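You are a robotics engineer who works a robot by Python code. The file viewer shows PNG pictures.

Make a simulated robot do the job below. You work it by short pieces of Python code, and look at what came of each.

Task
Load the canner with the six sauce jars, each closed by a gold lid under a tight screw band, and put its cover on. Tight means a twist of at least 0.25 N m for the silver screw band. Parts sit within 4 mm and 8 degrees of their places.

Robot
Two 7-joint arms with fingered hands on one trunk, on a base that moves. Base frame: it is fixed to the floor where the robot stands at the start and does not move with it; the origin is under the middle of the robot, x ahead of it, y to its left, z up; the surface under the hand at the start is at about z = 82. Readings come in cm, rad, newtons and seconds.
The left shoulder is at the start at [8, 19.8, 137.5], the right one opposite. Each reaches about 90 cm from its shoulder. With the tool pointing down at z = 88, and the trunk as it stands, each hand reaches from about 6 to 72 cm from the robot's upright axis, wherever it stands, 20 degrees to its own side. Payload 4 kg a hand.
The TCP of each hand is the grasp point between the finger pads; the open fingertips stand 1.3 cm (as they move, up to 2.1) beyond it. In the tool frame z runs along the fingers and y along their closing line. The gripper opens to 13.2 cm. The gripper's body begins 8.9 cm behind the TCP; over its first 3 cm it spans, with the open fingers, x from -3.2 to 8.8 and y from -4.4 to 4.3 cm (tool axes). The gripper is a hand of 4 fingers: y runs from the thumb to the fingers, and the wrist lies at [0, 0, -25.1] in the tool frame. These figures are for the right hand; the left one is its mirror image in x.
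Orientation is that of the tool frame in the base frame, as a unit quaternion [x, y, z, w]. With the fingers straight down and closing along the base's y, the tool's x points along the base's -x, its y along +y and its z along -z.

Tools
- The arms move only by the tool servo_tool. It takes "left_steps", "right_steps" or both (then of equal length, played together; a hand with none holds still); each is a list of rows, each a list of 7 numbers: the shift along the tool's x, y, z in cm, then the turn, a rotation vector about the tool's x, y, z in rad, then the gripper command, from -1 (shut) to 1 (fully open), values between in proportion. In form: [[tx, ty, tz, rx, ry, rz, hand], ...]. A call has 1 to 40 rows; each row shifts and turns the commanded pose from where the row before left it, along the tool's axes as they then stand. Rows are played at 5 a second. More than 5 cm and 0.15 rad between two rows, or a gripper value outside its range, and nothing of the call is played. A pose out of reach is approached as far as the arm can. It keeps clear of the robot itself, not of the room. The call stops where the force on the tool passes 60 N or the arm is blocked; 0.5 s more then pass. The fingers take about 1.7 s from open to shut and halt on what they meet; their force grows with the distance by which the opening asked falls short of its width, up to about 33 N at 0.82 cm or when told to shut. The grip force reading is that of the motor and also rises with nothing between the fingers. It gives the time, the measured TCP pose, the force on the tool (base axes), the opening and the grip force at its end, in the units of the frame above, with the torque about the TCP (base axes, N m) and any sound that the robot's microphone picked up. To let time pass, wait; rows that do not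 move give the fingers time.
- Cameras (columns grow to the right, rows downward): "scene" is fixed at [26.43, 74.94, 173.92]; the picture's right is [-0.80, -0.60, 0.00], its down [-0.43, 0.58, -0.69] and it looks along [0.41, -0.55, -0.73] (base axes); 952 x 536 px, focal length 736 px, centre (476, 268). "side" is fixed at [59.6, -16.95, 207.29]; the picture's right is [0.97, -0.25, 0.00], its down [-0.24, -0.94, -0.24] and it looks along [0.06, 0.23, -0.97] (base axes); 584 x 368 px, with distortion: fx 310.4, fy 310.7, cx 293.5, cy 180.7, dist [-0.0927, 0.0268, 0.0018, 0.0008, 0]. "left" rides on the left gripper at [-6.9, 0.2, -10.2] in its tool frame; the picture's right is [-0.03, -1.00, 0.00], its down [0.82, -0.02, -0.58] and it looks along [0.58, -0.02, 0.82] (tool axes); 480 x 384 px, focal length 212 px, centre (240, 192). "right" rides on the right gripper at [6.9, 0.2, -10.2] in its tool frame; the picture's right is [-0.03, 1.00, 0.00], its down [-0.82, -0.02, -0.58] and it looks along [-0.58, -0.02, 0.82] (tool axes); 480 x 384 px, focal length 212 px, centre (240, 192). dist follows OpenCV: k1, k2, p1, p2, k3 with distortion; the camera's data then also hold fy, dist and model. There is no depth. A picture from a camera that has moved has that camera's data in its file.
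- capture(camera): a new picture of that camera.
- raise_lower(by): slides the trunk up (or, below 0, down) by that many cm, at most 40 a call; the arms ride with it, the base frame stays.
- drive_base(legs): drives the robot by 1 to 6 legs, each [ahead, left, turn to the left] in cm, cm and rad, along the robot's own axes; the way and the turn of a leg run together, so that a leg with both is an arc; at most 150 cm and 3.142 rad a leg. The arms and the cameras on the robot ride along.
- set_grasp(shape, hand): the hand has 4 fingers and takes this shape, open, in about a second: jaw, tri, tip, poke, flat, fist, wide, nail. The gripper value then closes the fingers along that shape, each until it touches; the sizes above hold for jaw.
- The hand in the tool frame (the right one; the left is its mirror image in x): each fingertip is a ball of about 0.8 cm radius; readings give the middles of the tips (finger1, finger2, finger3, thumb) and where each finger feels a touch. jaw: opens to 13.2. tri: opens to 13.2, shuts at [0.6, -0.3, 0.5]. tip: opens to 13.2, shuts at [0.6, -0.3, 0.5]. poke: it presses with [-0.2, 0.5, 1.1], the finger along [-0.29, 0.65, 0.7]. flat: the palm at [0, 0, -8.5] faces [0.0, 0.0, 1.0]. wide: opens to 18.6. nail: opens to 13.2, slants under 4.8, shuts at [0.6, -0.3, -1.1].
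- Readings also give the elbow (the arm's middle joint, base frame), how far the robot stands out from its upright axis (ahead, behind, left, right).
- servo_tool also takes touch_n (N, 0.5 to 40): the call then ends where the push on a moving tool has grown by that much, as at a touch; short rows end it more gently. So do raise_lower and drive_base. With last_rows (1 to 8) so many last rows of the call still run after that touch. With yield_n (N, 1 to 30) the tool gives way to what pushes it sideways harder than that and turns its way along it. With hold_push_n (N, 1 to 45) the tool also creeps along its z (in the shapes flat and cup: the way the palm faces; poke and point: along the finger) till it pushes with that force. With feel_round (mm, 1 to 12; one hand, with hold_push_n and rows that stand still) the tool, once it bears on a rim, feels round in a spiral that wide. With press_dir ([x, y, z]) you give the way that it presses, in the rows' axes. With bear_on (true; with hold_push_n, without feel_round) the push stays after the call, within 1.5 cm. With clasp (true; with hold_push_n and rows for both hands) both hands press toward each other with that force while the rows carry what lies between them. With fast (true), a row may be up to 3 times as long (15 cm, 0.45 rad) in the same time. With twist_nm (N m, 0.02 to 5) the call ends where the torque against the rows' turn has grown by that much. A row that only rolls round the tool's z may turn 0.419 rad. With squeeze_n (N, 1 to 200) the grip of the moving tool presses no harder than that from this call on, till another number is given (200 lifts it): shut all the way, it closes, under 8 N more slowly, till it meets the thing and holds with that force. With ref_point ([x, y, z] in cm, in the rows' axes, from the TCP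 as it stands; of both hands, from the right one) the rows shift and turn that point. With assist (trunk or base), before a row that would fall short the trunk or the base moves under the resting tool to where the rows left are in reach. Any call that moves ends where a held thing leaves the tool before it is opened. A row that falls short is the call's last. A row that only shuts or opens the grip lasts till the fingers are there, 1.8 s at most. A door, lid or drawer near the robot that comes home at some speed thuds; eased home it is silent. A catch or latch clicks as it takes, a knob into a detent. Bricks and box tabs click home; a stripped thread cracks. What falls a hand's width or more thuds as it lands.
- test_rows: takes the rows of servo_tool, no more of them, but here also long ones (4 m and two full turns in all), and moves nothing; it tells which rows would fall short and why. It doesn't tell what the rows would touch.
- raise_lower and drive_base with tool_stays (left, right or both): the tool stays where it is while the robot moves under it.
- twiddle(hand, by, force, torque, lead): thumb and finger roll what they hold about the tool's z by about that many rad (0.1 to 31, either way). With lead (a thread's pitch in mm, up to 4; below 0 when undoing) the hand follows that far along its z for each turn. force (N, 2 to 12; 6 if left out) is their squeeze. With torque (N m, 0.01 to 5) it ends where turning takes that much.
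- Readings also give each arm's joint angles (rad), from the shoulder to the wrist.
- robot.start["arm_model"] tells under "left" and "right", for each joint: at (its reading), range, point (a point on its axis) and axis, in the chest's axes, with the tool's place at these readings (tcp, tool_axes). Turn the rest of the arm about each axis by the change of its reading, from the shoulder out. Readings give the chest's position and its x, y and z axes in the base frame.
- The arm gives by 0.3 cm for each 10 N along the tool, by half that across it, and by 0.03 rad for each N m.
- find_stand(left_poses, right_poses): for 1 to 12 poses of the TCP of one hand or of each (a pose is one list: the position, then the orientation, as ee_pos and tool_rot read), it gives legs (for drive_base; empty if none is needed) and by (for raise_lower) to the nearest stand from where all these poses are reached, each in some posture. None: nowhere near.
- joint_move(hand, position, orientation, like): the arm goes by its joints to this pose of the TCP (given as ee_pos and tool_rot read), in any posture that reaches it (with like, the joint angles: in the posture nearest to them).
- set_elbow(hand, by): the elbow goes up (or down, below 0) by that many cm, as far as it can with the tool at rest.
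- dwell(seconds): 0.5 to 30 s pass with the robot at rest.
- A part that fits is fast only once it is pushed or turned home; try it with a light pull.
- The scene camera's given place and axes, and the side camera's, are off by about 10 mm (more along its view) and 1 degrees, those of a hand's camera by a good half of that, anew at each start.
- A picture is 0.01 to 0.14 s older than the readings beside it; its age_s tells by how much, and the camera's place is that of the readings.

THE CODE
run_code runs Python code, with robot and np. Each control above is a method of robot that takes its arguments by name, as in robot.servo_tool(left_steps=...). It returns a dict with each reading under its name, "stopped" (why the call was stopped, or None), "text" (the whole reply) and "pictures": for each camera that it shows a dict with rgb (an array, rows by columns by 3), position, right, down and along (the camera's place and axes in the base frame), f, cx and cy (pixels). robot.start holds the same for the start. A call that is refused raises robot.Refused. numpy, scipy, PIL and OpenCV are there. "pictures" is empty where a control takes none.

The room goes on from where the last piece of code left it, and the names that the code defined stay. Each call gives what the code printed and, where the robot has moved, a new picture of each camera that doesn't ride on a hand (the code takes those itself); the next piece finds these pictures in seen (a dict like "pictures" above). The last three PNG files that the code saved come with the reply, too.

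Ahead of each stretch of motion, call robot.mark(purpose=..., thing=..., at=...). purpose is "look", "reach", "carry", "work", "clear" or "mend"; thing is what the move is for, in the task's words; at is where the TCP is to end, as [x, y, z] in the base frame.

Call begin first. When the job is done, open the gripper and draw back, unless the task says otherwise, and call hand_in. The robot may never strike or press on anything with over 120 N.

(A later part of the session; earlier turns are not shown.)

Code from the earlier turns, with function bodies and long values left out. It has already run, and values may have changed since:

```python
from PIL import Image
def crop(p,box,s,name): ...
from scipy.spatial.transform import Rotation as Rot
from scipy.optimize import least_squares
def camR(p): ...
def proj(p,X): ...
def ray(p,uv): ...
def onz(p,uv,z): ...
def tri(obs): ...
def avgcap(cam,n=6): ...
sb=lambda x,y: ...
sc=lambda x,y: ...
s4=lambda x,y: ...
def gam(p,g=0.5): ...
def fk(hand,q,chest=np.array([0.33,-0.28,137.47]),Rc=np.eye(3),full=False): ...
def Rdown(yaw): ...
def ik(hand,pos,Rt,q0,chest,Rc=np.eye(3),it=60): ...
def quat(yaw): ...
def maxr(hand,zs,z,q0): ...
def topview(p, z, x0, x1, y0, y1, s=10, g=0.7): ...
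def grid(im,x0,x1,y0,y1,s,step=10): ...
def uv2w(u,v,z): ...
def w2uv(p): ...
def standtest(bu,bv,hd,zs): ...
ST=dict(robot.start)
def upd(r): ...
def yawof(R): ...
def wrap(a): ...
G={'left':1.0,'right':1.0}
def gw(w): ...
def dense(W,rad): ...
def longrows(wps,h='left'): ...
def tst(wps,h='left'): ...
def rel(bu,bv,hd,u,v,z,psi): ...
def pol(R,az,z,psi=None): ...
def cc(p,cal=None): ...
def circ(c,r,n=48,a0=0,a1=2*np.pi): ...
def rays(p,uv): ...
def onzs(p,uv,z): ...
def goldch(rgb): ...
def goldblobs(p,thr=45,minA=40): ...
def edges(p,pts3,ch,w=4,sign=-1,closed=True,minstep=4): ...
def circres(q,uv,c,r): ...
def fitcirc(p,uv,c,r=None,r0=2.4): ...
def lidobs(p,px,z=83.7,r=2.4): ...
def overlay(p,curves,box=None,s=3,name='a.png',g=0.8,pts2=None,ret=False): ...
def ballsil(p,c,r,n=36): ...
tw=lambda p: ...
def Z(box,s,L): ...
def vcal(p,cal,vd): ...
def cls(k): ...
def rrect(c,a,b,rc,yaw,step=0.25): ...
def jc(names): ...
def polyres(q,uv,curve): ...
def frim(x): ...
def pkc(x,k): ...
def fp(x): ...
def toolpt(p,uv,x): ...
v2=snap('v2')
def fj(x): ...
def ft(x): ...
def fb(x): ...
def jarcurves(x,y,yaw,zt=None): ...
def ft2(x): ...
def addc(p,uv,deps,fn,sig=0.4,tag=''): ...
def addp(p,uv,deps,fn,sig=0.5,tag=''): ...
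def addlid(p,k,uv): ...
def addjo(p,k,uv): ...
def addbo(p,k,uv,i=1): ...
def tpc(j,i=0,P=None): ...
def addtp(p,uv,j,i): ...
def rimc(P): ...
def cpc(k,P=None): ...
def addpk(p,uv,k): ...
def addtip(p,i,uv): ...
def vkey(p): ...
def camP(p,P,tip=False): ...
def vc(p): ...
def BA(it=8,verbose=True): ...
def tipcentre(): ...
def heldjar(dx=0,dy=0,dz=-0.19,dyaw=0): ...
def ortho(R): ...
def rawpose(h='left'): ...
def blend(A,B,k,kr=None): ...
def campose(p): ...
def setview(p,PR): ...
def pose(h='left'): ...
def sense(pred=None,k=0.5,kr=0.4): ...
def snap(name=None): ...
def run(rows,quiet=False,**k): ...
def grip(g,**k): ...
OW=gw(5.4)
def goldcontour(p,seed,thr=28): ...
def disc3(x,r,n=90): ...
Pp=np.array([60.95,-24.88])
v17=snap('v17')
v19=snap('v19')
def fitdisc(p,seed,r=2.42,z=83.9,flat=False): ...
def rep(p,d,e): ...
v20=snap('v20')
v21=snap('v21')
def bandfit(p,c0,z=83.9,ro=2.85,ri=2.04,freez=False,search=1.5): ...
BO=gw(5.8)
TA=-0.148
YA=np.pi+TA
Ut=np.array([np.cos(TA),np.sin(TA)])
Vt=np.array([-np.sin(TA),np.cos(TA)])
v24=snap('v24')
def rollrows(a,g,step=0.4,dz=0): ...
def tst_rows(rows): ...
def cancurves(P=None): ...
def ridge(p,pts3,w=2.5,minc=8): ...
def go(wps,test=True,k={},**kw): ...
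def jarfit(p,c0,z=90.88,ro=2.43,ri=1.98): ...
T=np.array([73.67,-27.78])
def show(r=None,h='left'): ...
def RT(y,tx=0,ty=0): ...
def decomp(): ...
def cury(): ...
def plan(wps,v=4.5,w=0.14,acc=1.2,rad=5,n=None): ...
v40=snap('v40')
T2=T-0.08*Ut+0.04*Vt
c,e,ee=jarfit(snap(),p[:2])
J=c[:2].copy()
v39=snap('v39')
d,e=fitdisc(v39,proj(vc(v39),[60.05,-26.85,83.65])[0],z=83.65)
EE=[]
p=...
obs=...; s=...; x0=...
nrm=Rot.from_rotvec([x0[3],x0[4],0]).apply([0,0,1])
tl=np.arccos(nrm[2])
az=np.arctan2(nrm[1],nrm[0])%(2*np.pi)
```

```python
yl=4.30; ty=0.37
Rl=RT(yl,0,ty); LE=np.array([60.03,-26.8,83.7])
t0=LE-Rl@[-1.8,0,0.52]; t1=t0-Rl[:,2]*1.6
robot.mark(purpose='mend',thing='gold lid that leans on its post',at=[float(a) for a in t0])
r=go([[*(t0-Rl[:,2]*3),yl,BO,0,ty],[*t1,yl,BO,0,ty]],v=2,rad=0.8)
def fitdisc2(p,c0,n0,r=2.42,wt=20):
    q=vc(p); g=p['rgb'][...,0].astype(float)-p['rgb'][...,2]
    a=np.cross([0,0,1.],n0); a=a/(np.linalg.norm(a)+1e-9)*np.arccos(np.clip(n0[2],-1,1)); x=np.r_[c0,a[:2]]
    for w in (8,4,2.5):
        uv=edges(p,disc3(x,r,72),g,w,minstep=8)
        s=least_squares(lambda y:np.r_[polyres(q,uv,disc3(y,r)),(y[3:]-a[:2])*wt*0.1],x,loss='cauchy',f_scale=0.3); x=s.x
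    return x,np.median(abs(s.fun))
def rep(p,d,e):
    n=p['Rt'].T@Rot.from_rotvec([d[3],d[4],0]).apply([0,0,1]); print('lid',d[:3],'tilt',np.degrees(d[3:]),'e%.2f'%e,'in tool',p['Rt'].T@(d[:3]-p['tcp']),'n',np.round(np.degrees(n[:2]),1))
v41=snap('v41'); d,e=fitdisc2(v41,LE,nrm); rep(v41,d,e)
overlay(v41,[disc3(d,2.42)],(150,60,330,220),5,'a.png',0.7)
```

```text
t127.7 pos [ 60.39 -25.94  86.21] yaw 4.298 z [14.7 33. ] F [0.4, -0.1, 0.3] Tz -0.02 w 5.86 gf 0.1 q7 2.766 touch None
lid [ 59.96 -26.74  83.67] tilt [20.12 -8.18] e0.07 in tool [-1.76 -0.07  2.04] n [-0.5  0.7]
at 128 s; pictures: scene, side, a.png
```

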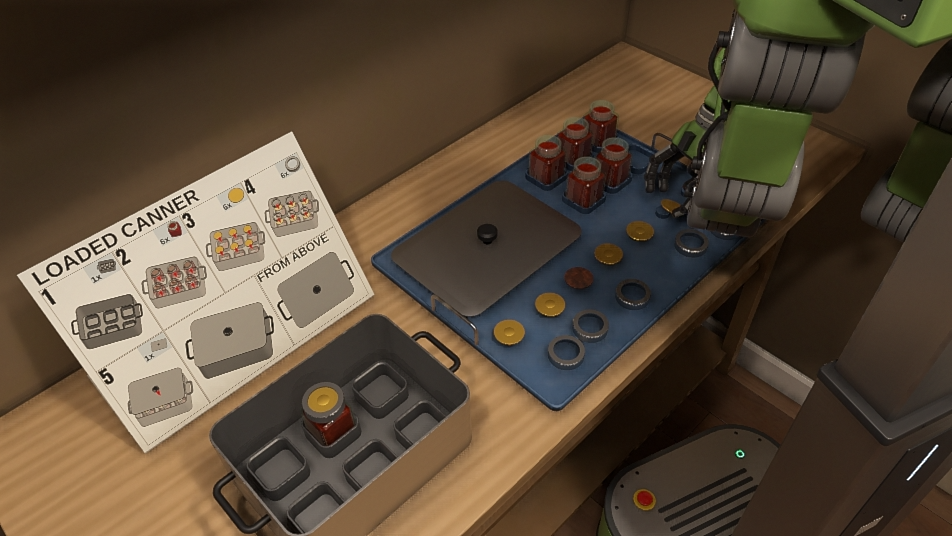

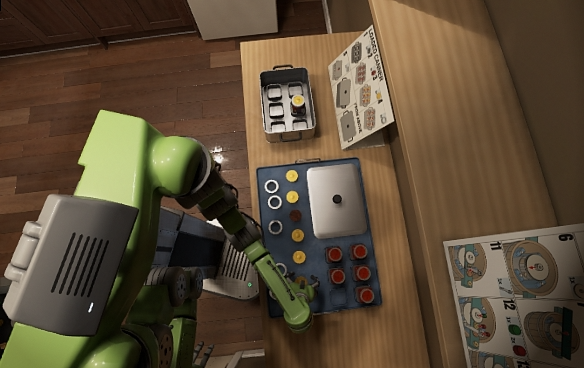

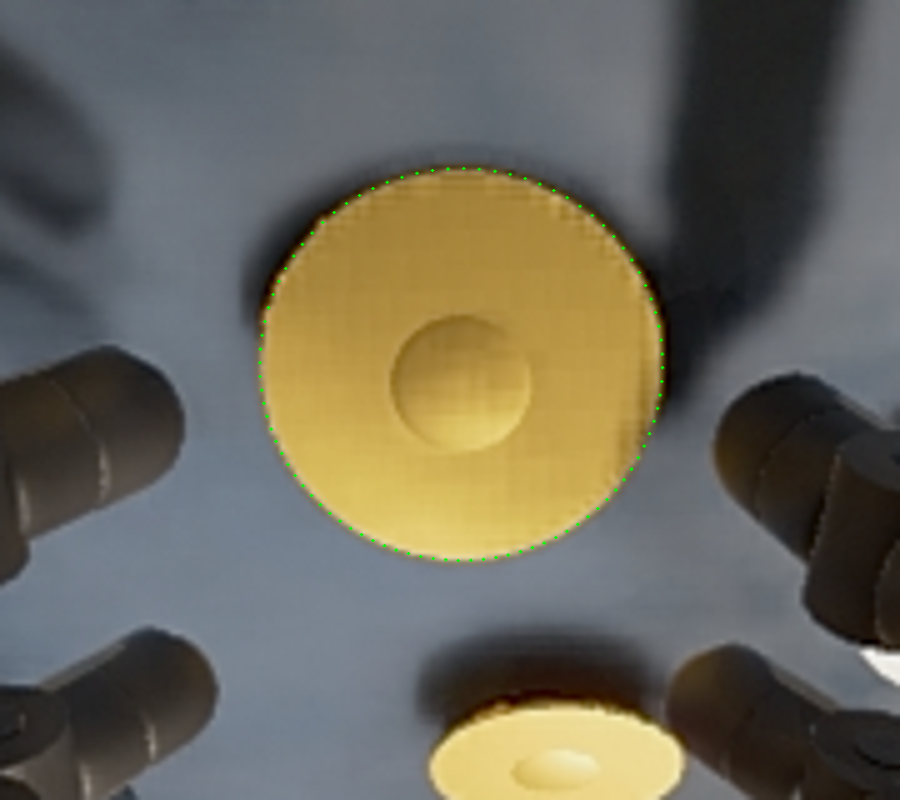

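```python
r=run([[0.03,-0.035,0.5,0,0,0,BO],[0.03,-0.035,0.5,0,0,0,BO],[0,0,0.3,0,0,0,BO],[0,0,0.25,0,0,0,BO]],touch_n=3)
if not r['stopped']:
    GP=gw(4.55)
    r=run([[0,0,0,0,0,0,gw(5.1)],[0,0,0,0,0,0,GP]],squeeze_n=3)
print(ST['left_fingertips'],r.get('left_touch'))
v42=snap('v42'); d,e=fitdisc2(v42,d[:3],nrm); rep(v42,d,e)
overlay(v42,[disc3(d,2.42)],(150,60,330,220),5,'a.png',0.7)
```

```text
t129.0 pos [ 60.61 -25.37  84.78] yaw 4.296 z [14.9 32.9] F [-0.4, -0.1, -0.2] Tz 0.01 w 5.86 gf 0.1 q7 2.826 touch None
t130.1 pos [ 60.61 -25.41  84.77] yaw 4.295 z [14.9 32.8] F [-0.2, 0.2, 1.6] Tz -0.01 w 4.34 gf 1.1 q7 2.827 touch [0.8, None, None, 0.56]
[[-1.88, 2.94, 0.47], [1.79, 2.71, 0.4], [1.75, -2.73, 0.47], [-1.83, -3.06, 0.47]] [[-1.98, 2.58, 0.8], None, None, [-1.86, -2.44, 0.56]]
lid [ 60.   -26.84  83.59] tilt [20.13 -8.42] e0.07 in tool [-1.88  0.01  0.54] n [-0.7  0.7]
at 130 s; pictures: scene, side, a.png
```

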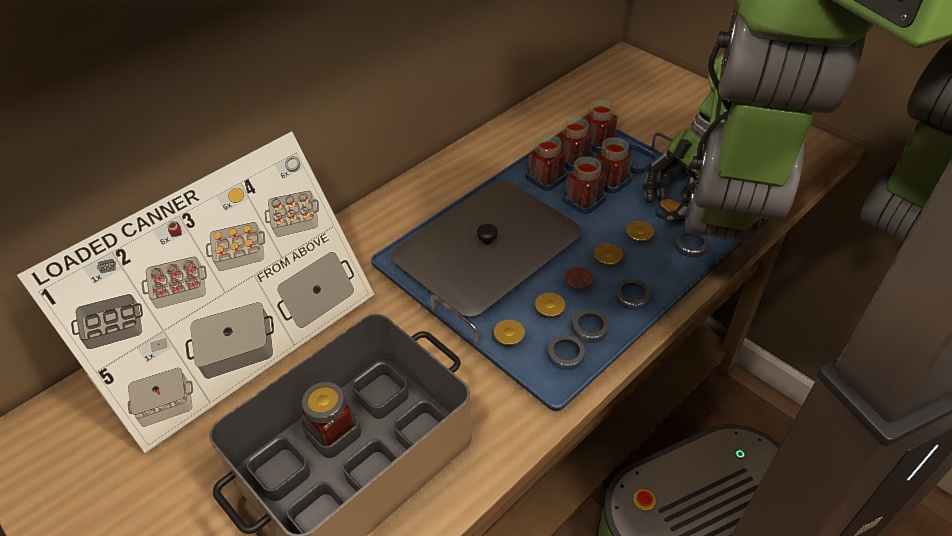

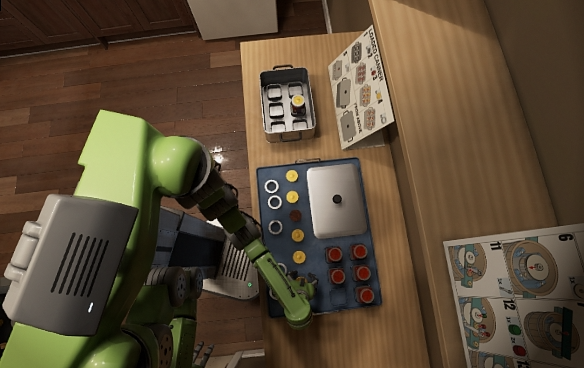

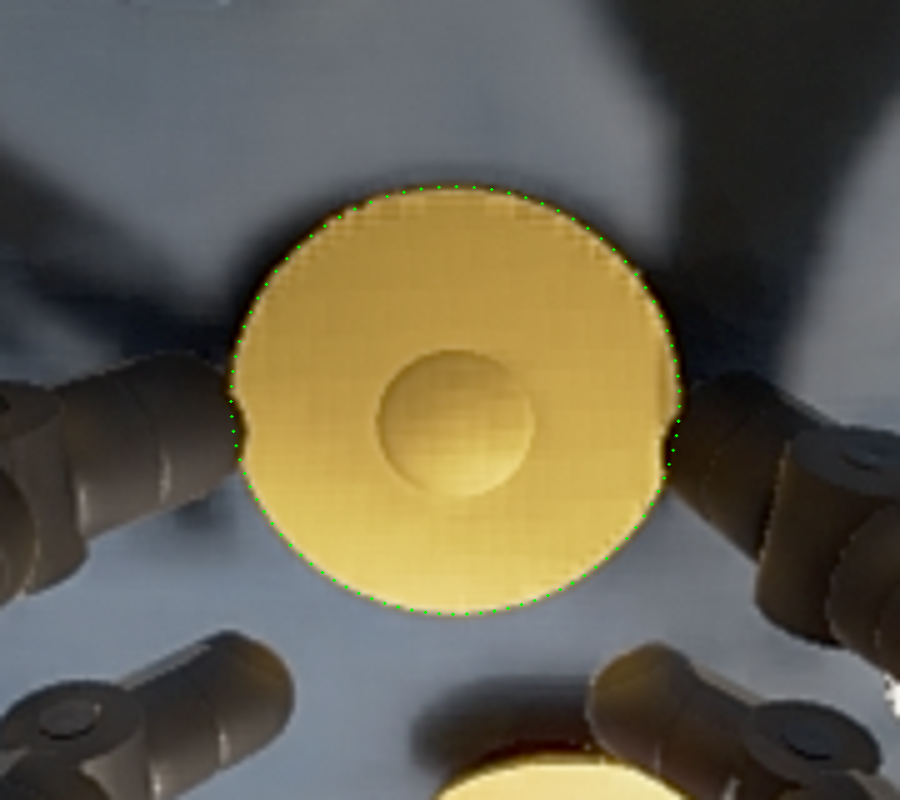

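```python
off=np.array([-1.88,0,0.54])
a1=np.array([60.15,-26.5,85.0])-RT(yl,0,ty*0.85)@off; a2=np.array([60.95,-24.88,85.6])-RT(yl)@off
r=go([[*a1,yl,GP,0,ty*0.85],[*a2,yl,GP]],v=0.7,w=0.07,rad=0.5)
v43=snap('v43'); p,R=pose(); d,e=fitdisc2(v43,p+R@off,np.array([0,0,1.]),wt=3); rep(v43,d,e); print(ST['left_fingertips'])
overlay(v43,[disc3(d,2.42)],(150,60,330,220),4,'a.png',0.7)
```

```text
t132.0 pos [ 61.68 -23.09  86.1 ] yaw 4.299 z [-0.1  0.1] F [0.2, 0.4, 0.0] Tz -0.05 w 4.36 gf 0.4 q7 2.766 touch [0.66, None, None, 0.65]
lid [ 60.96 -24.86  85.42] tilt [4.13 0.25] e0.16 in tool [-1.9   0.05  0.68] n [-3.7  1.8]
[[-1.89, 3.1, 0.56], [1.79, 2.88, 0.5], [1.79, -2.85, 0.48], [-1.81, -3.1, 0.55]]
at 132 s; pictures: scene, side, a.png
```

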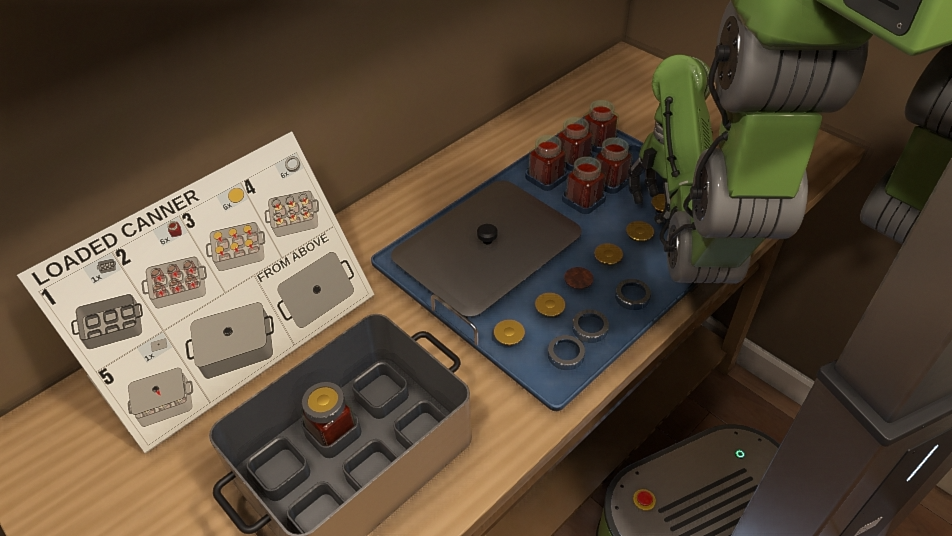

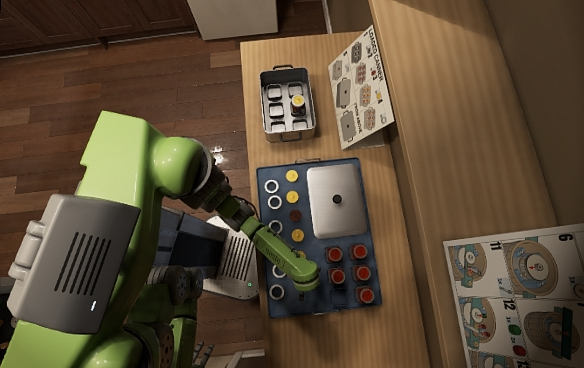

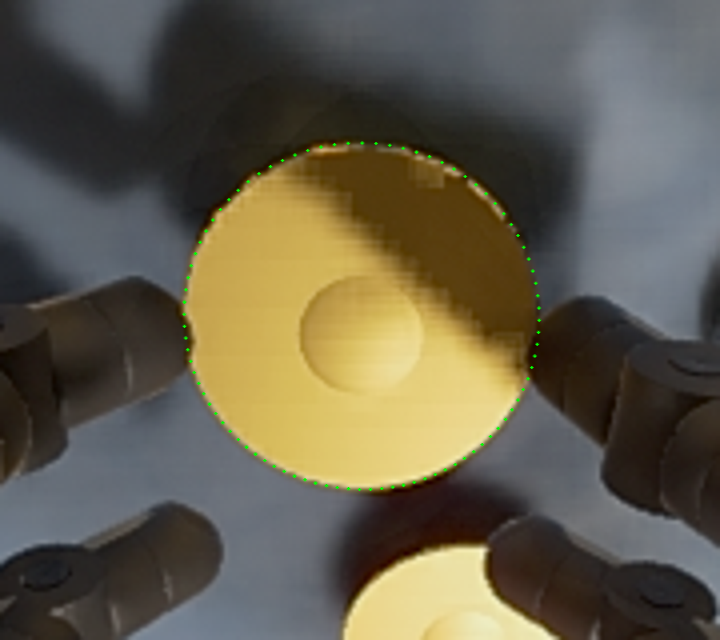

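```python
p,R=pose()
r=go([[p[0],p[1],p[2]-1.5,yl,GP]],v=0.4,k=dict(touch_n=2))
r=grip(OW)
p,R=pose(); d,e=fitdisc2(snap(),p+R@[-1.9,0,0.6],np.array([0,0,1.]),wt=3); rep(snap(),d,e)
assert np.hypot(d[3],d[4])<0.06
r=go([[d[0],d[1],84.45,yl,OW]],v=0.8)
GL=gw(3.45)
def lidclose():
    p,R=pose(); d,e=fitdisc2(snap(),np.r_[p[:2],83.95],np.array([0,0,1.])); rep(snap(),d,e)
    t=R.T@(d[:3]-p); assert np.hypot(t[0],t[1])<0.5 and e<0.3
    dz=float(np.clip(t[2]-0.5,-0.12,0.12))
    r=run([[float(t[0]),float(t[1]),dz,0,0,0,gw(4.6)],[0,0,0,0,0,0,gw(4.0)],[0,0,0,0,0,0,GL]],squeeze_n=3)
    d,e=fitdisc2(snap(),d[:3],np.array([0,0,1.]),wt=3); rep(snap(),d,e)
    assert np.hypot(d[3],d[4])<0.09 and sum(t is not None for t in r.get('left_touch',[]))>=2
    return d
d=lidclose()
overlay(snap(),[disc3(d,2.42)],(150,80,330,240),4,'a.png',0.7)
```

```text
t133.1 pos [ 61.64 -23.08  84.6 ] yaw 4.299 z [-0.1  0.2] F [-0.4, 0.1, -0.4] Tz 0.01 w 4.36 gf 0.5 q7 2.822 touch [0.67, None, None, 0.63]
t134.3 pos [ 61.61 -23.07  84.61] yaw 4.298 z [-0.2  0.2] F [-0.4, 0.1, 0.4] Tz -0.08 w 5.28 gf 0.1 q7 2.822 touch None
lid [ 60.88 -24.82  83.87] tilt [ 1.5  -0.44] e0.13 in tool [-1.89  0.04  0.73] n [-1.5  0.1]
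t135.2 pos [ 60.95 -24.83  84.47] yaw 4.303 z [ 0.2 -0.1] F [0.3, 0.7, -0.5] Tz -0.03 w 5.28 gf 0.0 q7 2.894 touch None
lid [ 60.81 -24.94  84.  ] tilt [0.38 0.56] e0.09 in tool [-0.15 -0.09  0.47] n [-0.1  0.8]
t136.9 pos [ 60.83 -24.97  84.55] yaw 4.304 z [ 0.3 -0.2] F [-0.1, -0.5, 0.9] Tz 0.03 w 3.57 gf 3.5 q7 2.896 touch [0.58, 0.56, 0.61, 0.58]
lid [ 60.86 -24.93  83.98] tilt [ 0.49 -0.11] e0.14 in tool [0.05 0.01 0.56] n [-0.5  0.3]
at 137 s; pictures: scene, side, a.png
```

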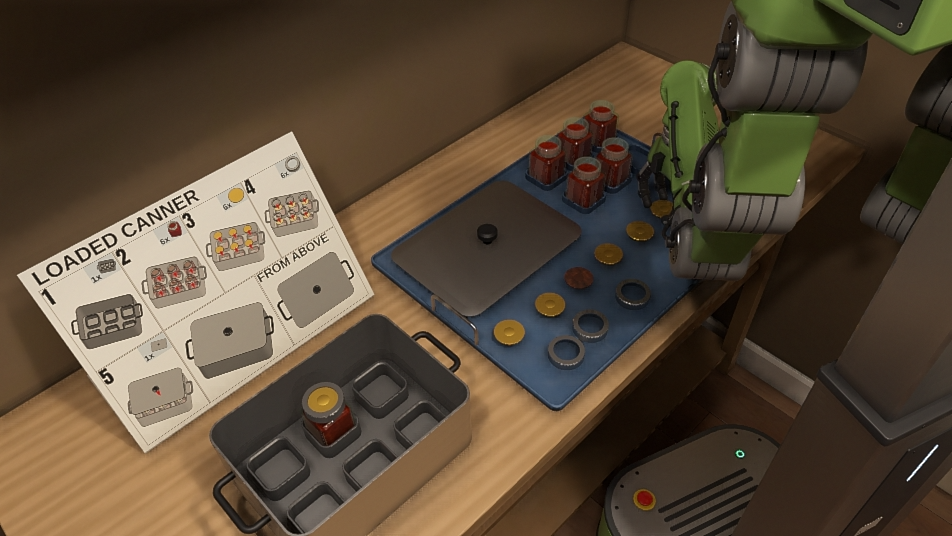

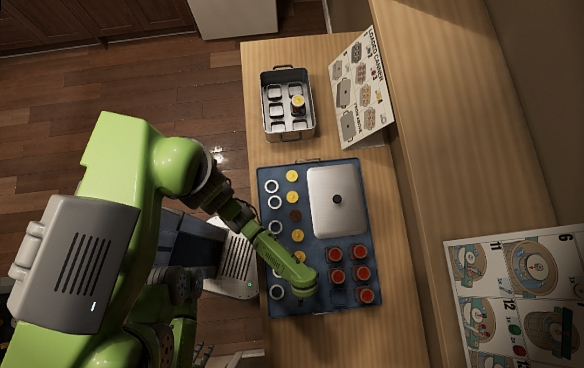

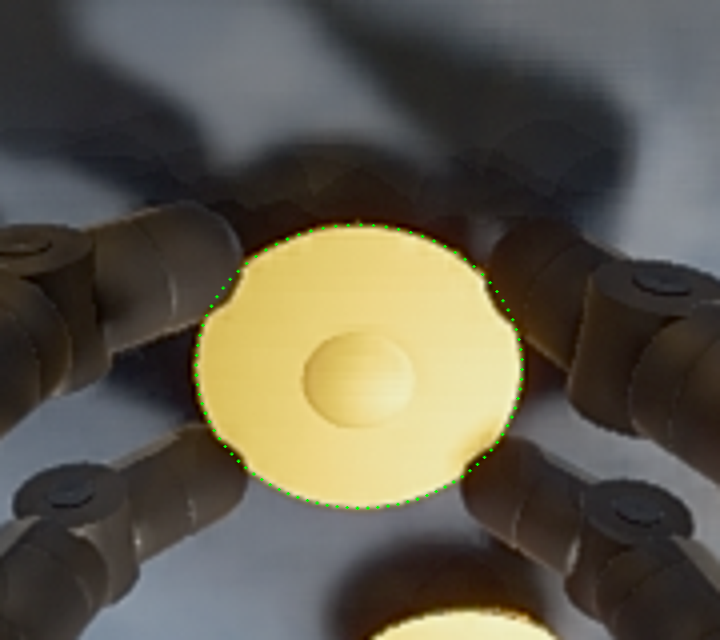

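```python
def neckfit(p,c0,zs=89.3,zt=90.88,ro=2.43,ri=1.98,inner=True):
    q=vc(p); a=p['rgb'].astype(float); c=np.array(c0[:2],float)
    red=100*(a[...,0]-a[...,1])/(a[...,0]+a[...,1]+10)
    for w in (5,2.5,2):
        tc=q['position'][:2]-c; tc/=np.linalg.norm(tc)
        en=edges(p,circ([*c,zs],ro,120),red,w,1,minstep=4); ei=edges(p,circ([*c,zt],ri,120),red,w,-1,minstep=4)
        side=lambda e,z,r_:((onzs(q,e,z)[:,:2]-c)@tc)/r_
        en=en[side(en,zs,ro)>0.5]; ei=ei[side(ei,zt,ri)>0.85] if inner and len(ei) else np.zeros((0,2))
        s=least_squares(lambda x:np.r_[circres(q,en,np.r_[x,zs],ro),circres(q,ei,np.r_[x,zt],ri) if len(ei) else []],c,loss='cauchy',f_scale=0.4); c=s.x
    return c,np.median(abs(s.fun)),np.vstack([en,ei])
print('v19',neckfit(v19,[73.63,-27.78])[:2],neckfit(v19,[73.63,-27.78],inner=False)[:2],'v20',neckfit(v20,[73.63,-27.78],inner=False)[:2],'v21',neckfit(v21,[73.63,-27.78],inner=False)[:2],'v2',neckfit(v2,[68.3,-18],inner=False)[:2],neckfit(v2,[68.3,-18])[:2])
def carry_lid(J,yaw,mid=None):
    robot.mark(purpose='carry',thing='gold lid onto the sauce jar',at=[float(J[0]),float(J[1]),91.75])
    p,R=pose(); y=cury()
    w=[[p[0],p[1],95.0,y,GL]]+([] if mid is None else [[*mid,95.0,(y+yaw)/2,GL]])+[[J[0],J[1],95.0,yaw,GL],[J[0],J[1],94.3,yaw,GL]]
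    r=go(w,v=3.2,acc=0.8,rad=[4]+([] if mid is None else [8])+[1.0])
    p,R=pose(); d,e=fitdisc2(snap(),p+R@[0,0,0.6],np.array([0,0,1.]),wt=3); rep(snap(),d,e); assert e<0.3 and np.hypot(d[3],d[4])<0.1
    c,e,ee=neckfit(snap(),J); print('neck',c,e,len(ee),'off',c-J)
    overlay(snap(),[disc3(d,2.42)]+jarcurves(c[0],c[1],TA,90.88),(170,70,310,220),5,'a.png',0.7,pts2=ee)
    return c,R.T@(d[:3]-p)
c,lo=carry_lid(J,4.3)
```

```text
v19 (array([ 73.73, -27.81]), np.float64(0.29656054398381504)) (array([ 73.73, -27.82]), np.float64(0.18434071919595607)) v20 (array([ 73.73, -27.81]), np.float64(0.10509542736784308)) v21 (array([ 73.74, -27.79]), np.float64(0.12191458691629768)) v2 (array([ 68.26, -17.99]), np.float64(0.09472491855221259)) (array([ 68.27, -17.99]), np.float64(0.24646596255480663))
t138.7 pos [ 62.87 -25.43  94.4 ] yaw 4.306 z [ 0.2 -0.1] F [-1.0, 0.2, -0.2] Tz -0.01 w 3.38 gf 0.0 q7 2.405 touch None
   > stopped in row 7 (left hand): the held thing left the tool; the commanded pose is now the measured one
Traceback (most recent call last):
  File "code76", line 22, in <module>
    c,lo=carry_lid(J,4.3)
         ~~~~~~~~~^^^^^^^
  File "code76", line 17, in carry_lid
    r=go(w,v=3.2,acc=0.8,rad=[4]+([] if mid is None else [8])+[1.0])
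  File "code65", line 9, in go
    if r['stopped'] and 'touch_n' not in k: raise RuntimeError(r['stopped'])
                                            ^^^^^^^^^^^^^^^^^^^^^^^^^^^^^^^^
RuntimeError: stopped in row 7 (left hand): the held thing left the tool; the commanded pose is now the measured one
at 139 s; pictures: scene, side
```

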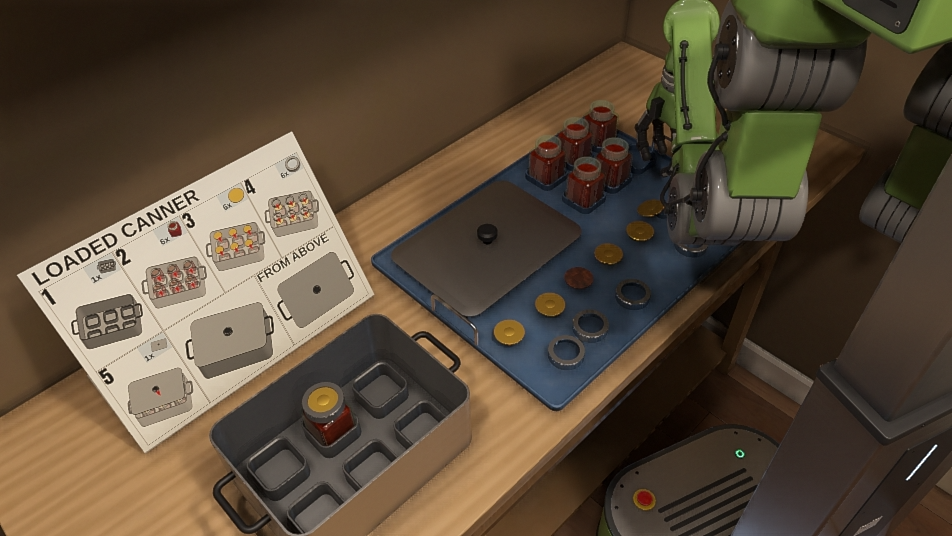

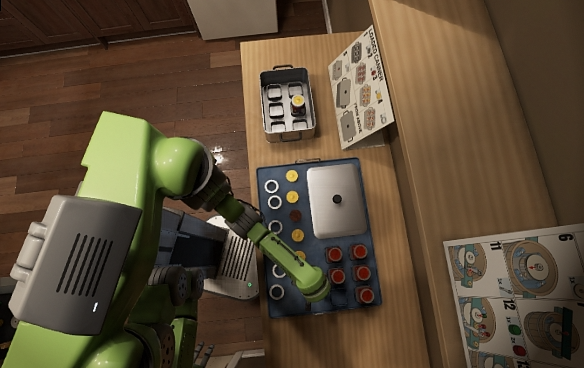

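```python
print(r['text'][:50]); print([l for l in ST['text'].split('\n') if not l.startswith(('left_','right_'))])
v44=snap('v44'); crop(gam(v44,0.7),(130,40,350,220),5.5,'a.png')
S5=avgcap('scene',4); S5['cam']='scene'; crop(gam(S5,0.7),(610,180,690,250),10,'b.png')
```

```text
time: 135.2
left_ee_pos: [61.01, -24.82, 84.44]
le
['time: 138.7', "left joints allow a turn about the tool's z of: [5.934, -0.524]", 'trunk travel left (down, up): [-78.6, 5.4]', 'robot x, y, heading: [24.63, -6.85, -0.495]', 'stands out: [48.6, 27.5, 28.9, 44.3]', 'chest position: [24.9, -7.36, 137.6]', 'chest axes: [[0.8825, -0.4703, -0.0004], [0.4703, 0.8825, 0.0003], [0.0002, -0.0005, 1.0]]', 'stops so far: 1', 'stopped in row 7 (left hand): the held thing left the tool; the commanded pose is now the measured one']
at 139 s; pictures: a.png, b.png
```

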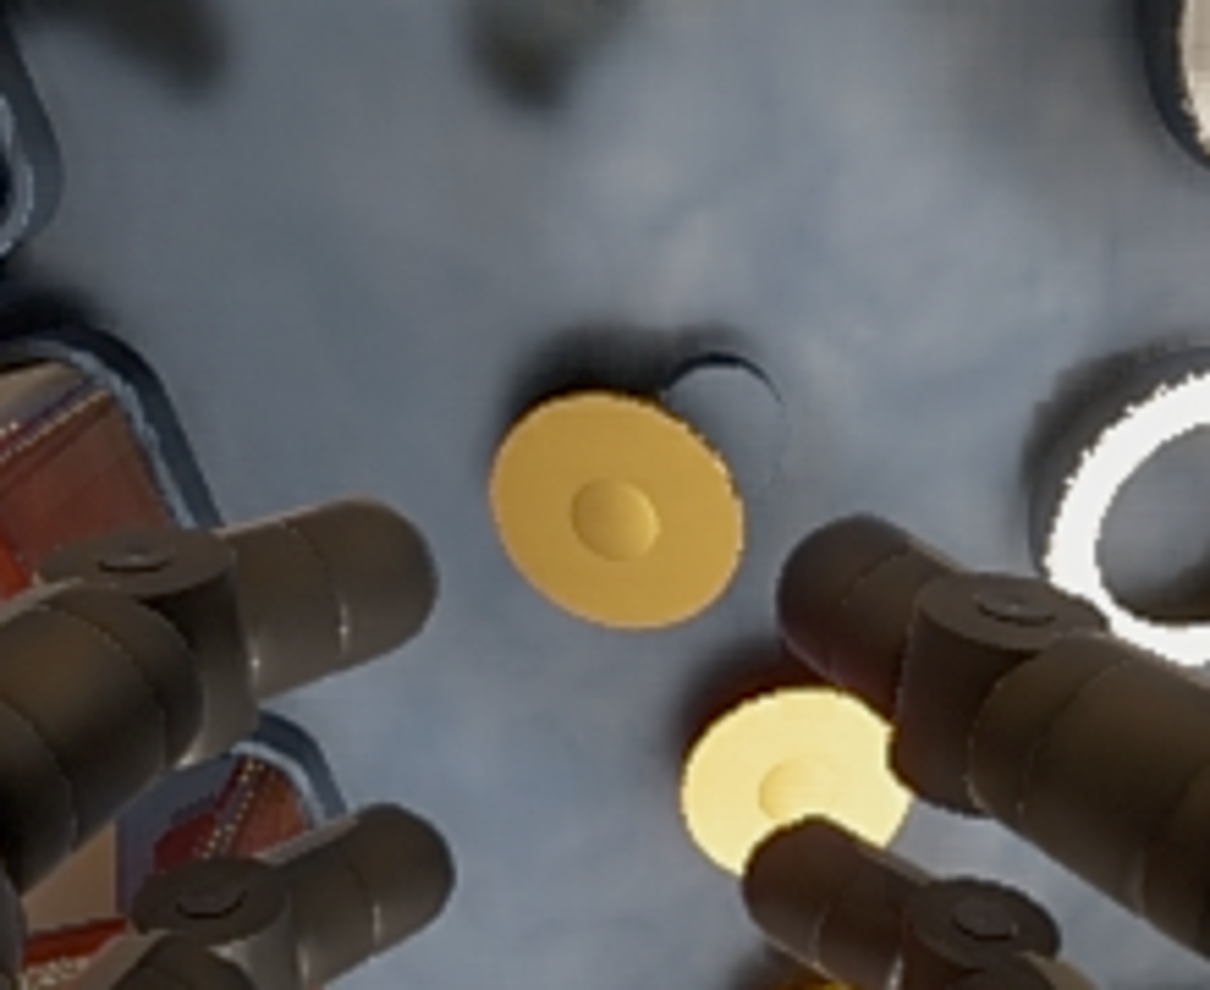

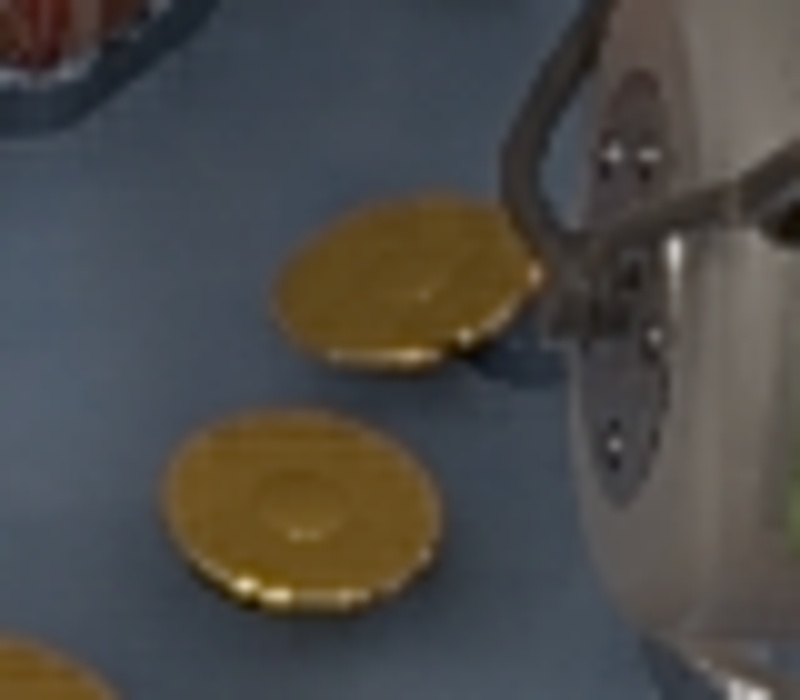

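```python
x0=np.array([63.4,-24.0,83.6,-0.1,0.3]); EE=[(p,p['rgb'][...,0].astype(float)-p['rgb'][...,2]) for p in (v44,S5)]
for w in (7,4,2.5):
    obs=[(vc(p),edges(p,disc3(x0,2.42,72),g,w if p is v44 else min(w,4),minstep=8)) for p,g in EE]
    def f(x): return np.concatenate([polyres(q,uv,disc3(x[:5]+np.r_[x[5+3*i:8+3*i],0,0],2.42)) for i,(q,uv) in enumerate(obs) if len(uv)]+[x[5:]/0.1])
    s=least_squares(f,np.r_[x0,np.zeros(6)],loss='cauchy',f_scale=0.5); x0=s.x[:5]
nrm=Rot.from_rotvec([x0[3],x0[4],0]).apply([0,0,1]); tl=np.arccos(nrm[2]); az=np.arctan2(nrm[1],nrm[0])
print(x0[:3],s.x[5:],'tilt',np.degrees(tl),'lean az',np.degrees(az),np.median(abs(s.fun)),'from post',x0[:2]-Pp,np.degrees(np.arctan2(*(x0[:2]-Pp)[::-1])))
overlay(v44,[disc3(x0+np.r_[s.x[5:8],0,0],2.42)],(200,90,290,170),7,'a.png',0.7)
```

```text
[ 63.23 -24.09  83.59] [-0.01 -0.02  0.02  0.01  0.02 -0.02] tilt 18.489710212782867 lean az 18.148869394700444 0.12465848242006561 from post [2.28 0.79] 19.06070854252644
at 139 s; pictures: a.png
```

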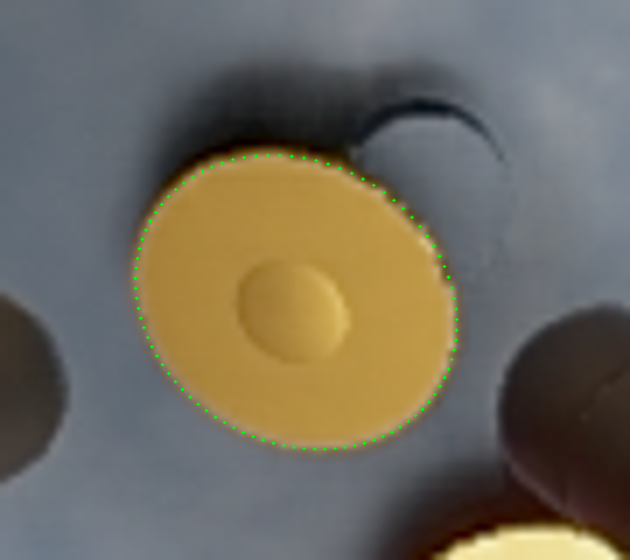

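```python
GL=gw(3.6); UP=np.array([0,0,1.])
def lid_down_close(c0,yaw):
    d,e=fitdisc2(snap(),np.r_[c0[:2],83.96],UP); rep(snap(),d,e); p,R=pose()
    assert e<0.3 and abs(d[2]-83.96)<0.25 and np.linalg.norm(d[:2]-p[:2])<0.8
    zt=d[2]+0.37
    r=go([[d[0],d[1],zt+0.5,yaw,gw(4.9)],[d[0],d[1],zt,yaw,gw(4.7)]],v=0.6,rad=0.2)
    d,e=fitdisc2(snap(),d[:3],UP); rep(snap(),d,e); p,R=pose(); t=R.T@(d[:3]-p)
    dz=float(np.clip(t[2]-0.36,-0.15,0.15))
    r=run([[float(t[0]),float(t[1]),dz,0,0,0,gw(4.2)],[0,0,0,0,0,0,GL]],squeeze_n=2.5)
    d,e=fitdisc2(snap(),d[:3],UP,wt=3); rep(snap(),d,e); t=pose()[1].T@(d[:3]-pose()[0])
    assert np.hypot(d[3],d[4])<0.09 and sum(t_ is not None for t_ in r.get('left_touch',[]))>=2 and t[2]<0.52
    return d
x,y=61.75,-17.37
robot.mark(purpose='reach',thing='gold lid',at=[x,y,84.33])
r=go([[x,y,89,4.3,OW],[x,y,85.6,4.3,OW]],v=3,rad=2,k=dict(squeeze_n=12))
d=lid_down_close([x,y],4.3)
overlay(snap(),[disc3(d,2.42)],(150,80,330,240),4,'a.png',0.7)
```

```text
t140.5 pos [ 61.79 -17.37  85.59] yaw 4.299 z [-0.1 -0.1] F [-0.7, -0.3, -0.4] Tz 0.03 w 5.26 gf 0.1 q7 2.679 touch None
lid [ 61.71 -17.29  83.94] tilt [ 0.82 -0.06] e0.08 in tool [ 0.04 -0.1   1.65] n [-0.8  0.2]
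t141.5 pos [ 61.69 -17.27  84.26] yaw 4.298 z [-0.1 -0.1] F [0.3, 0.0, -0.7] Tz 0.04 w 4.61 gf 0.0 q7 2.728 touch None
lid [ 61.77 -17.38  83.97] tilt [0.65 0.37] e0.10 in tool [-0.08  0.12  0.28] n [-0.5  0.6]
t142.7 pos [ 61.75 -17.33  84.34] yaw 4.298 z [-0.2 -0.2] F [-0.3, 0.4, -1.1] Tz -0.05 w 3.79 gf 2.1 q7 2.724 touch [0.44, 0.49, 0.51, 0.52]
lid [ 61.72 -17.37  83.97] tilt [-0.    0.61] e0.12 in tool [-0.05 -0.01  0.37] n [0.1 0.5]
at 143 s; pictures: scene, side, a.png
```

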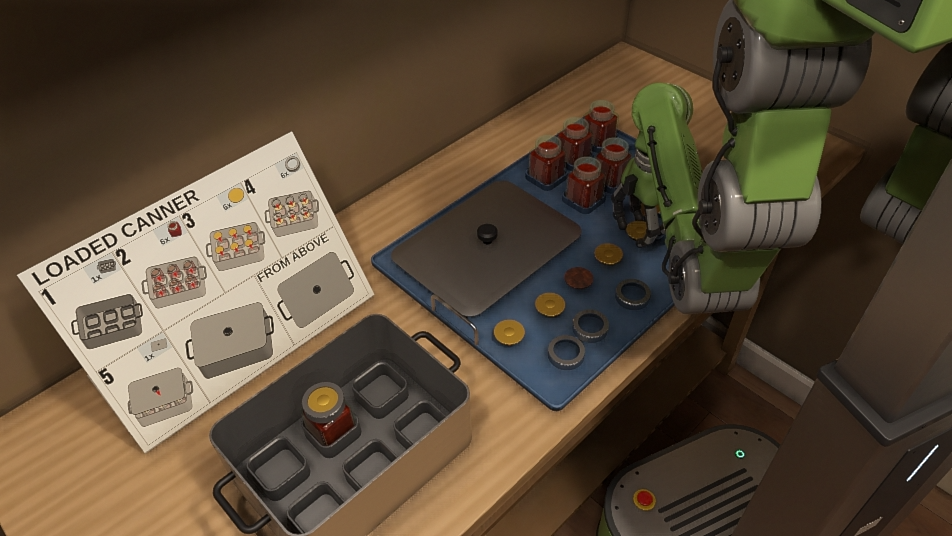

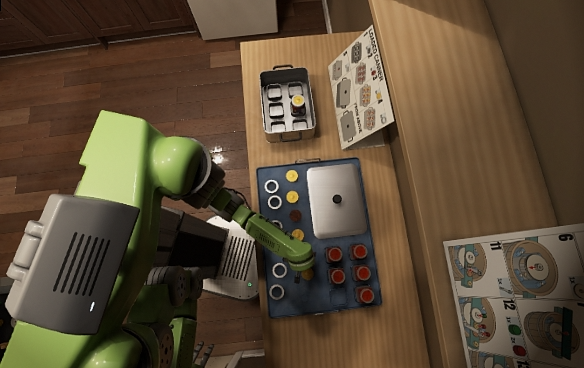

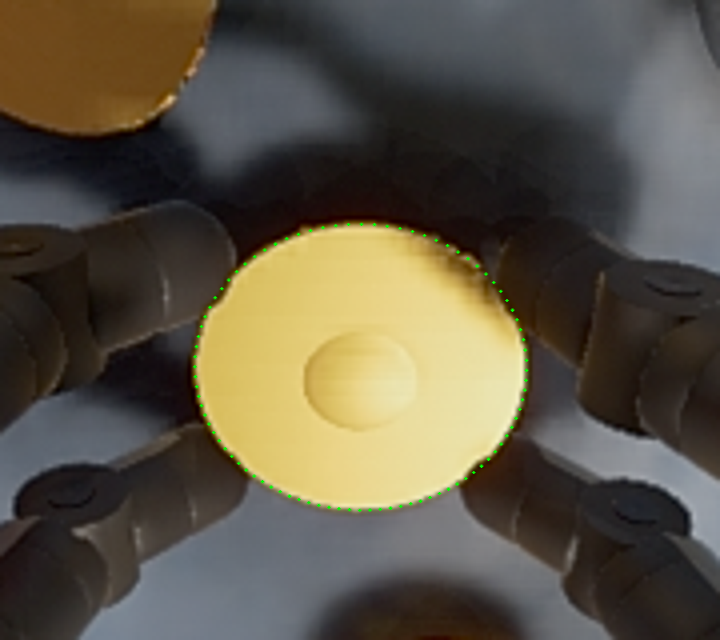

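```python
def set_lid(c,lo,yaw):
    t=c-(Rdown(yaw)@lo)[:2]; z=91.17+lo[2]
    r=go([[t[0],t[1],z+1.0,yaw,GL],[t[0],t[1],z,yaw,GL]],v=0.6,rad=0.3,k=dict(touch_n=2))
    assert pose()[0][2]<z+0.3
    robot.mark(purpose='clear',thing='gold lid, now on the jar',at=[float(t[0]),float(t[1]),94.0])
    r=grip(gw(5.0))
    p,R=pose(); d,e=fitdisc2(snap(),np.r_[c,91.19],UP,wt=3); rep(snap(),d,e)
    n,e2,ee=neckfit(snap(),c,inner=False); print('neck',n,e2,'lid-neck',d[:2]-n)
    assert np.linalg.norm(d[:2]-n)<0.22 and np.hypot(d[3],d[4])<0.06
    return (d[:2]+n)/2
c,lo=carry_lid(J,4.3)
assert np.linalg.norm(c-J)<0.35
J=set_lid(c,lo,4.3); print(J)
```

```text
t145.6 pos [ 73.68 -27.88  94.3 ] yaw 4.301 z [0.1 0.2] F [-0.3, -0.2, -0.4] Tz -0.04 w 3.7 gf 2.4 q7 2.468 touch [0.55, 0.48, 0.46, 0.52]
lid [ 73.68 -27.87  93.82] tilt [ 1.85 -0.93] e0.18 in tool [ 0.01 -0.01  0.48] n [-1.9 -0.1]
neck [ 73.68 -27.8 ] 0.2225642984497372 58 off [0.06 0.06]
t147.1 pos [ 73.72 -27.81  91.66] yaw 4.301 z [0.2 0.2] F [-0.4, -0.5, 0.7] Tz -0.01 w 3.67 gf 2.4 q7 2.576 touch [0.51, 0.46, 0.47, 0.55]
t148.3 pos [ 73.7  -27.8   91.62] yaw 4.302 z [-0.   0.1] F [-0.9, 0.3, 0.1] Tz -0.02 w 5.0 gf 0.1 q7 2.574 touch None
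lid [ 73.7  -27.8   91.15] tilt [0.84 0.52] e0.09 in tool [-0.   -0.01  0.47] n [-0.5  0.8]
neck [ 73.71 -27.81] 0.12089695538388165 lid-neck [-0.01  0.01]
[ 73.7  -27.81]
at 148 s; pictures: scene, side, a.png
```

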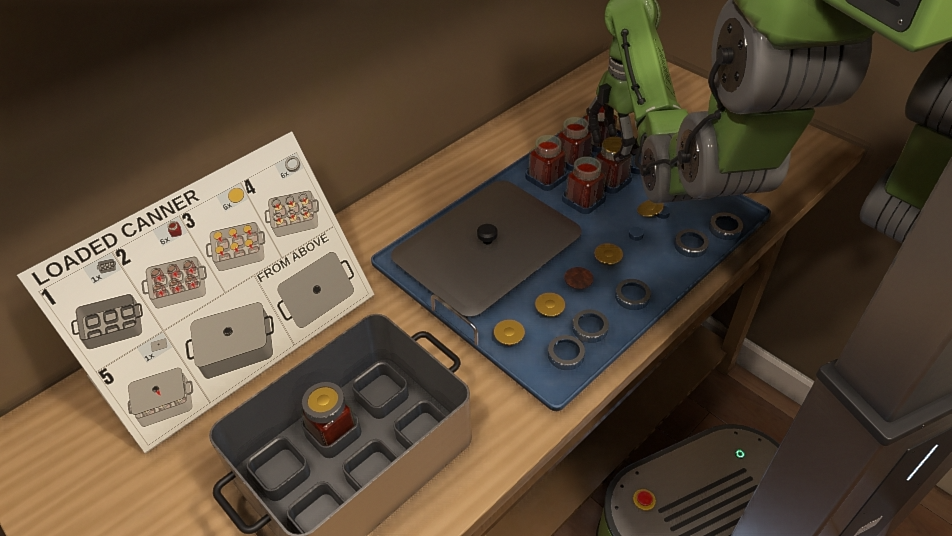

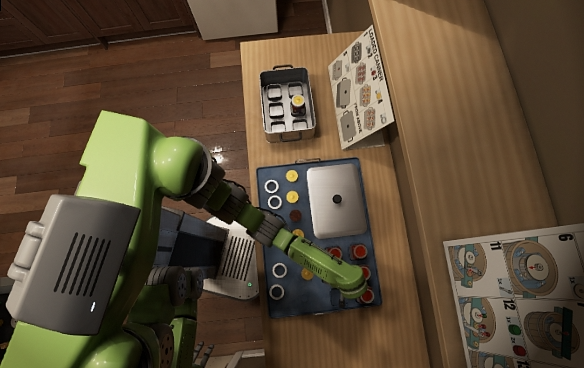

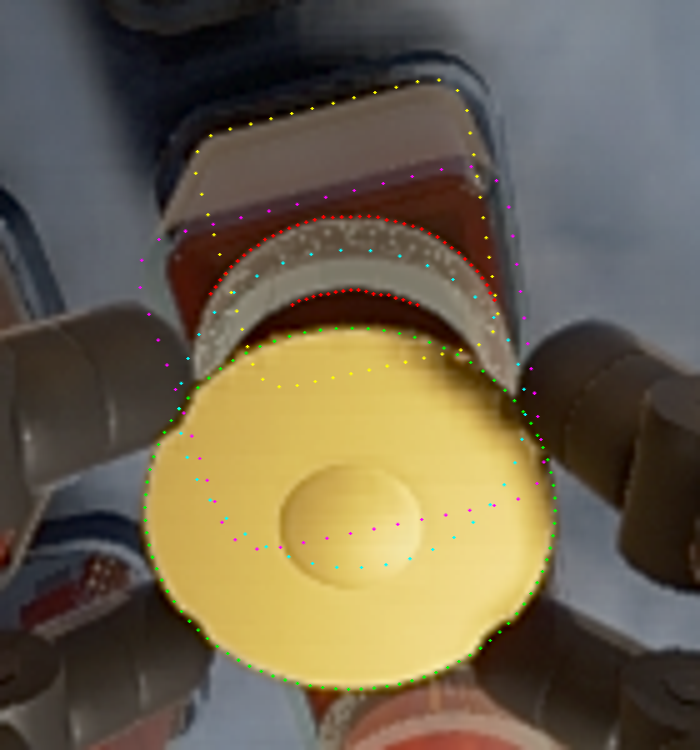

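```python
print(pose(),cury())
print(ST.keys())
```

```text
(array([ 73.7 , -27.8 ,  91.62]), array([[ 0.4 ,  0.92, -0.  ],
       [ 0.92, -0.4 ,  0.  ],
       [ 0.  , -0.  , -1.  ]])) 4.302047382549532
dict_keys(['stopped', 'text', 'time', 'left_ee_pos', 'left_tool_rot', 'left_force', 'left_wrist_torque', 'left_width', 'left_grasp_force', 'left_shape', 'left_fingertips', 'left_joint angles', 'left_elbow', 'right_ee_pos', 'right_tool_rot', 'right_force', 'right_wrist_torque', 'right_width', 'right_grasp_force', 'right_shape', 'right_fingertips', 'right_joint angles', 'right_elbow', 'trunk travel left (down, up)', 'robot x, y, heading', 'stands out', 'chest position', 'chest axes', 'pictures', 'arm_model', "left joints allow a turn about the tool's z of", "right joints allow a turn about the tool's z of", 'left_mean force', 'left_touch', 'right_mean force', 'stopped in row 5 (left hand)', 'stopped in row 6 (left hand)', 'stopped in row 7 (left hand)', 'stopped in row 32 (left hand)', 'stopped in row 9 (left hand)', 'left hand out of reach, approached as far as the arm can', 'stops so far', 'stopped in row 14 (left hand)'])
at 148 s; pictures: none, as the robot has not moved
```

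```python
print(ST['left_joint angles'],ST['left_elbow'],ST['chest position'],ST['robot x, y, heading'])
s=avgcap('scene'); s['cam']='scene'; Image.fromarray(s['rgb']).resize((1904,1072),Image.BICUBIC).save('a.png')
d=avgcap('side'); d['cam']='side'; crop(d,(200,40,500,300),4,'b.png')
Image.fromarray(gam(snap(),0.7)).resize((1200,960),Image.BICUBIC).save('c.png')
```

```text
[-0.321, 0.3, 0.286, 1.332, 2.173, 2.482, 2.574] [53.0, -5.76, 109.44] [24.98, -7.38, 137.82] [24.62, -6.85, -0.495]
at 148 s; pictures: a.png, b.png, c.png
```

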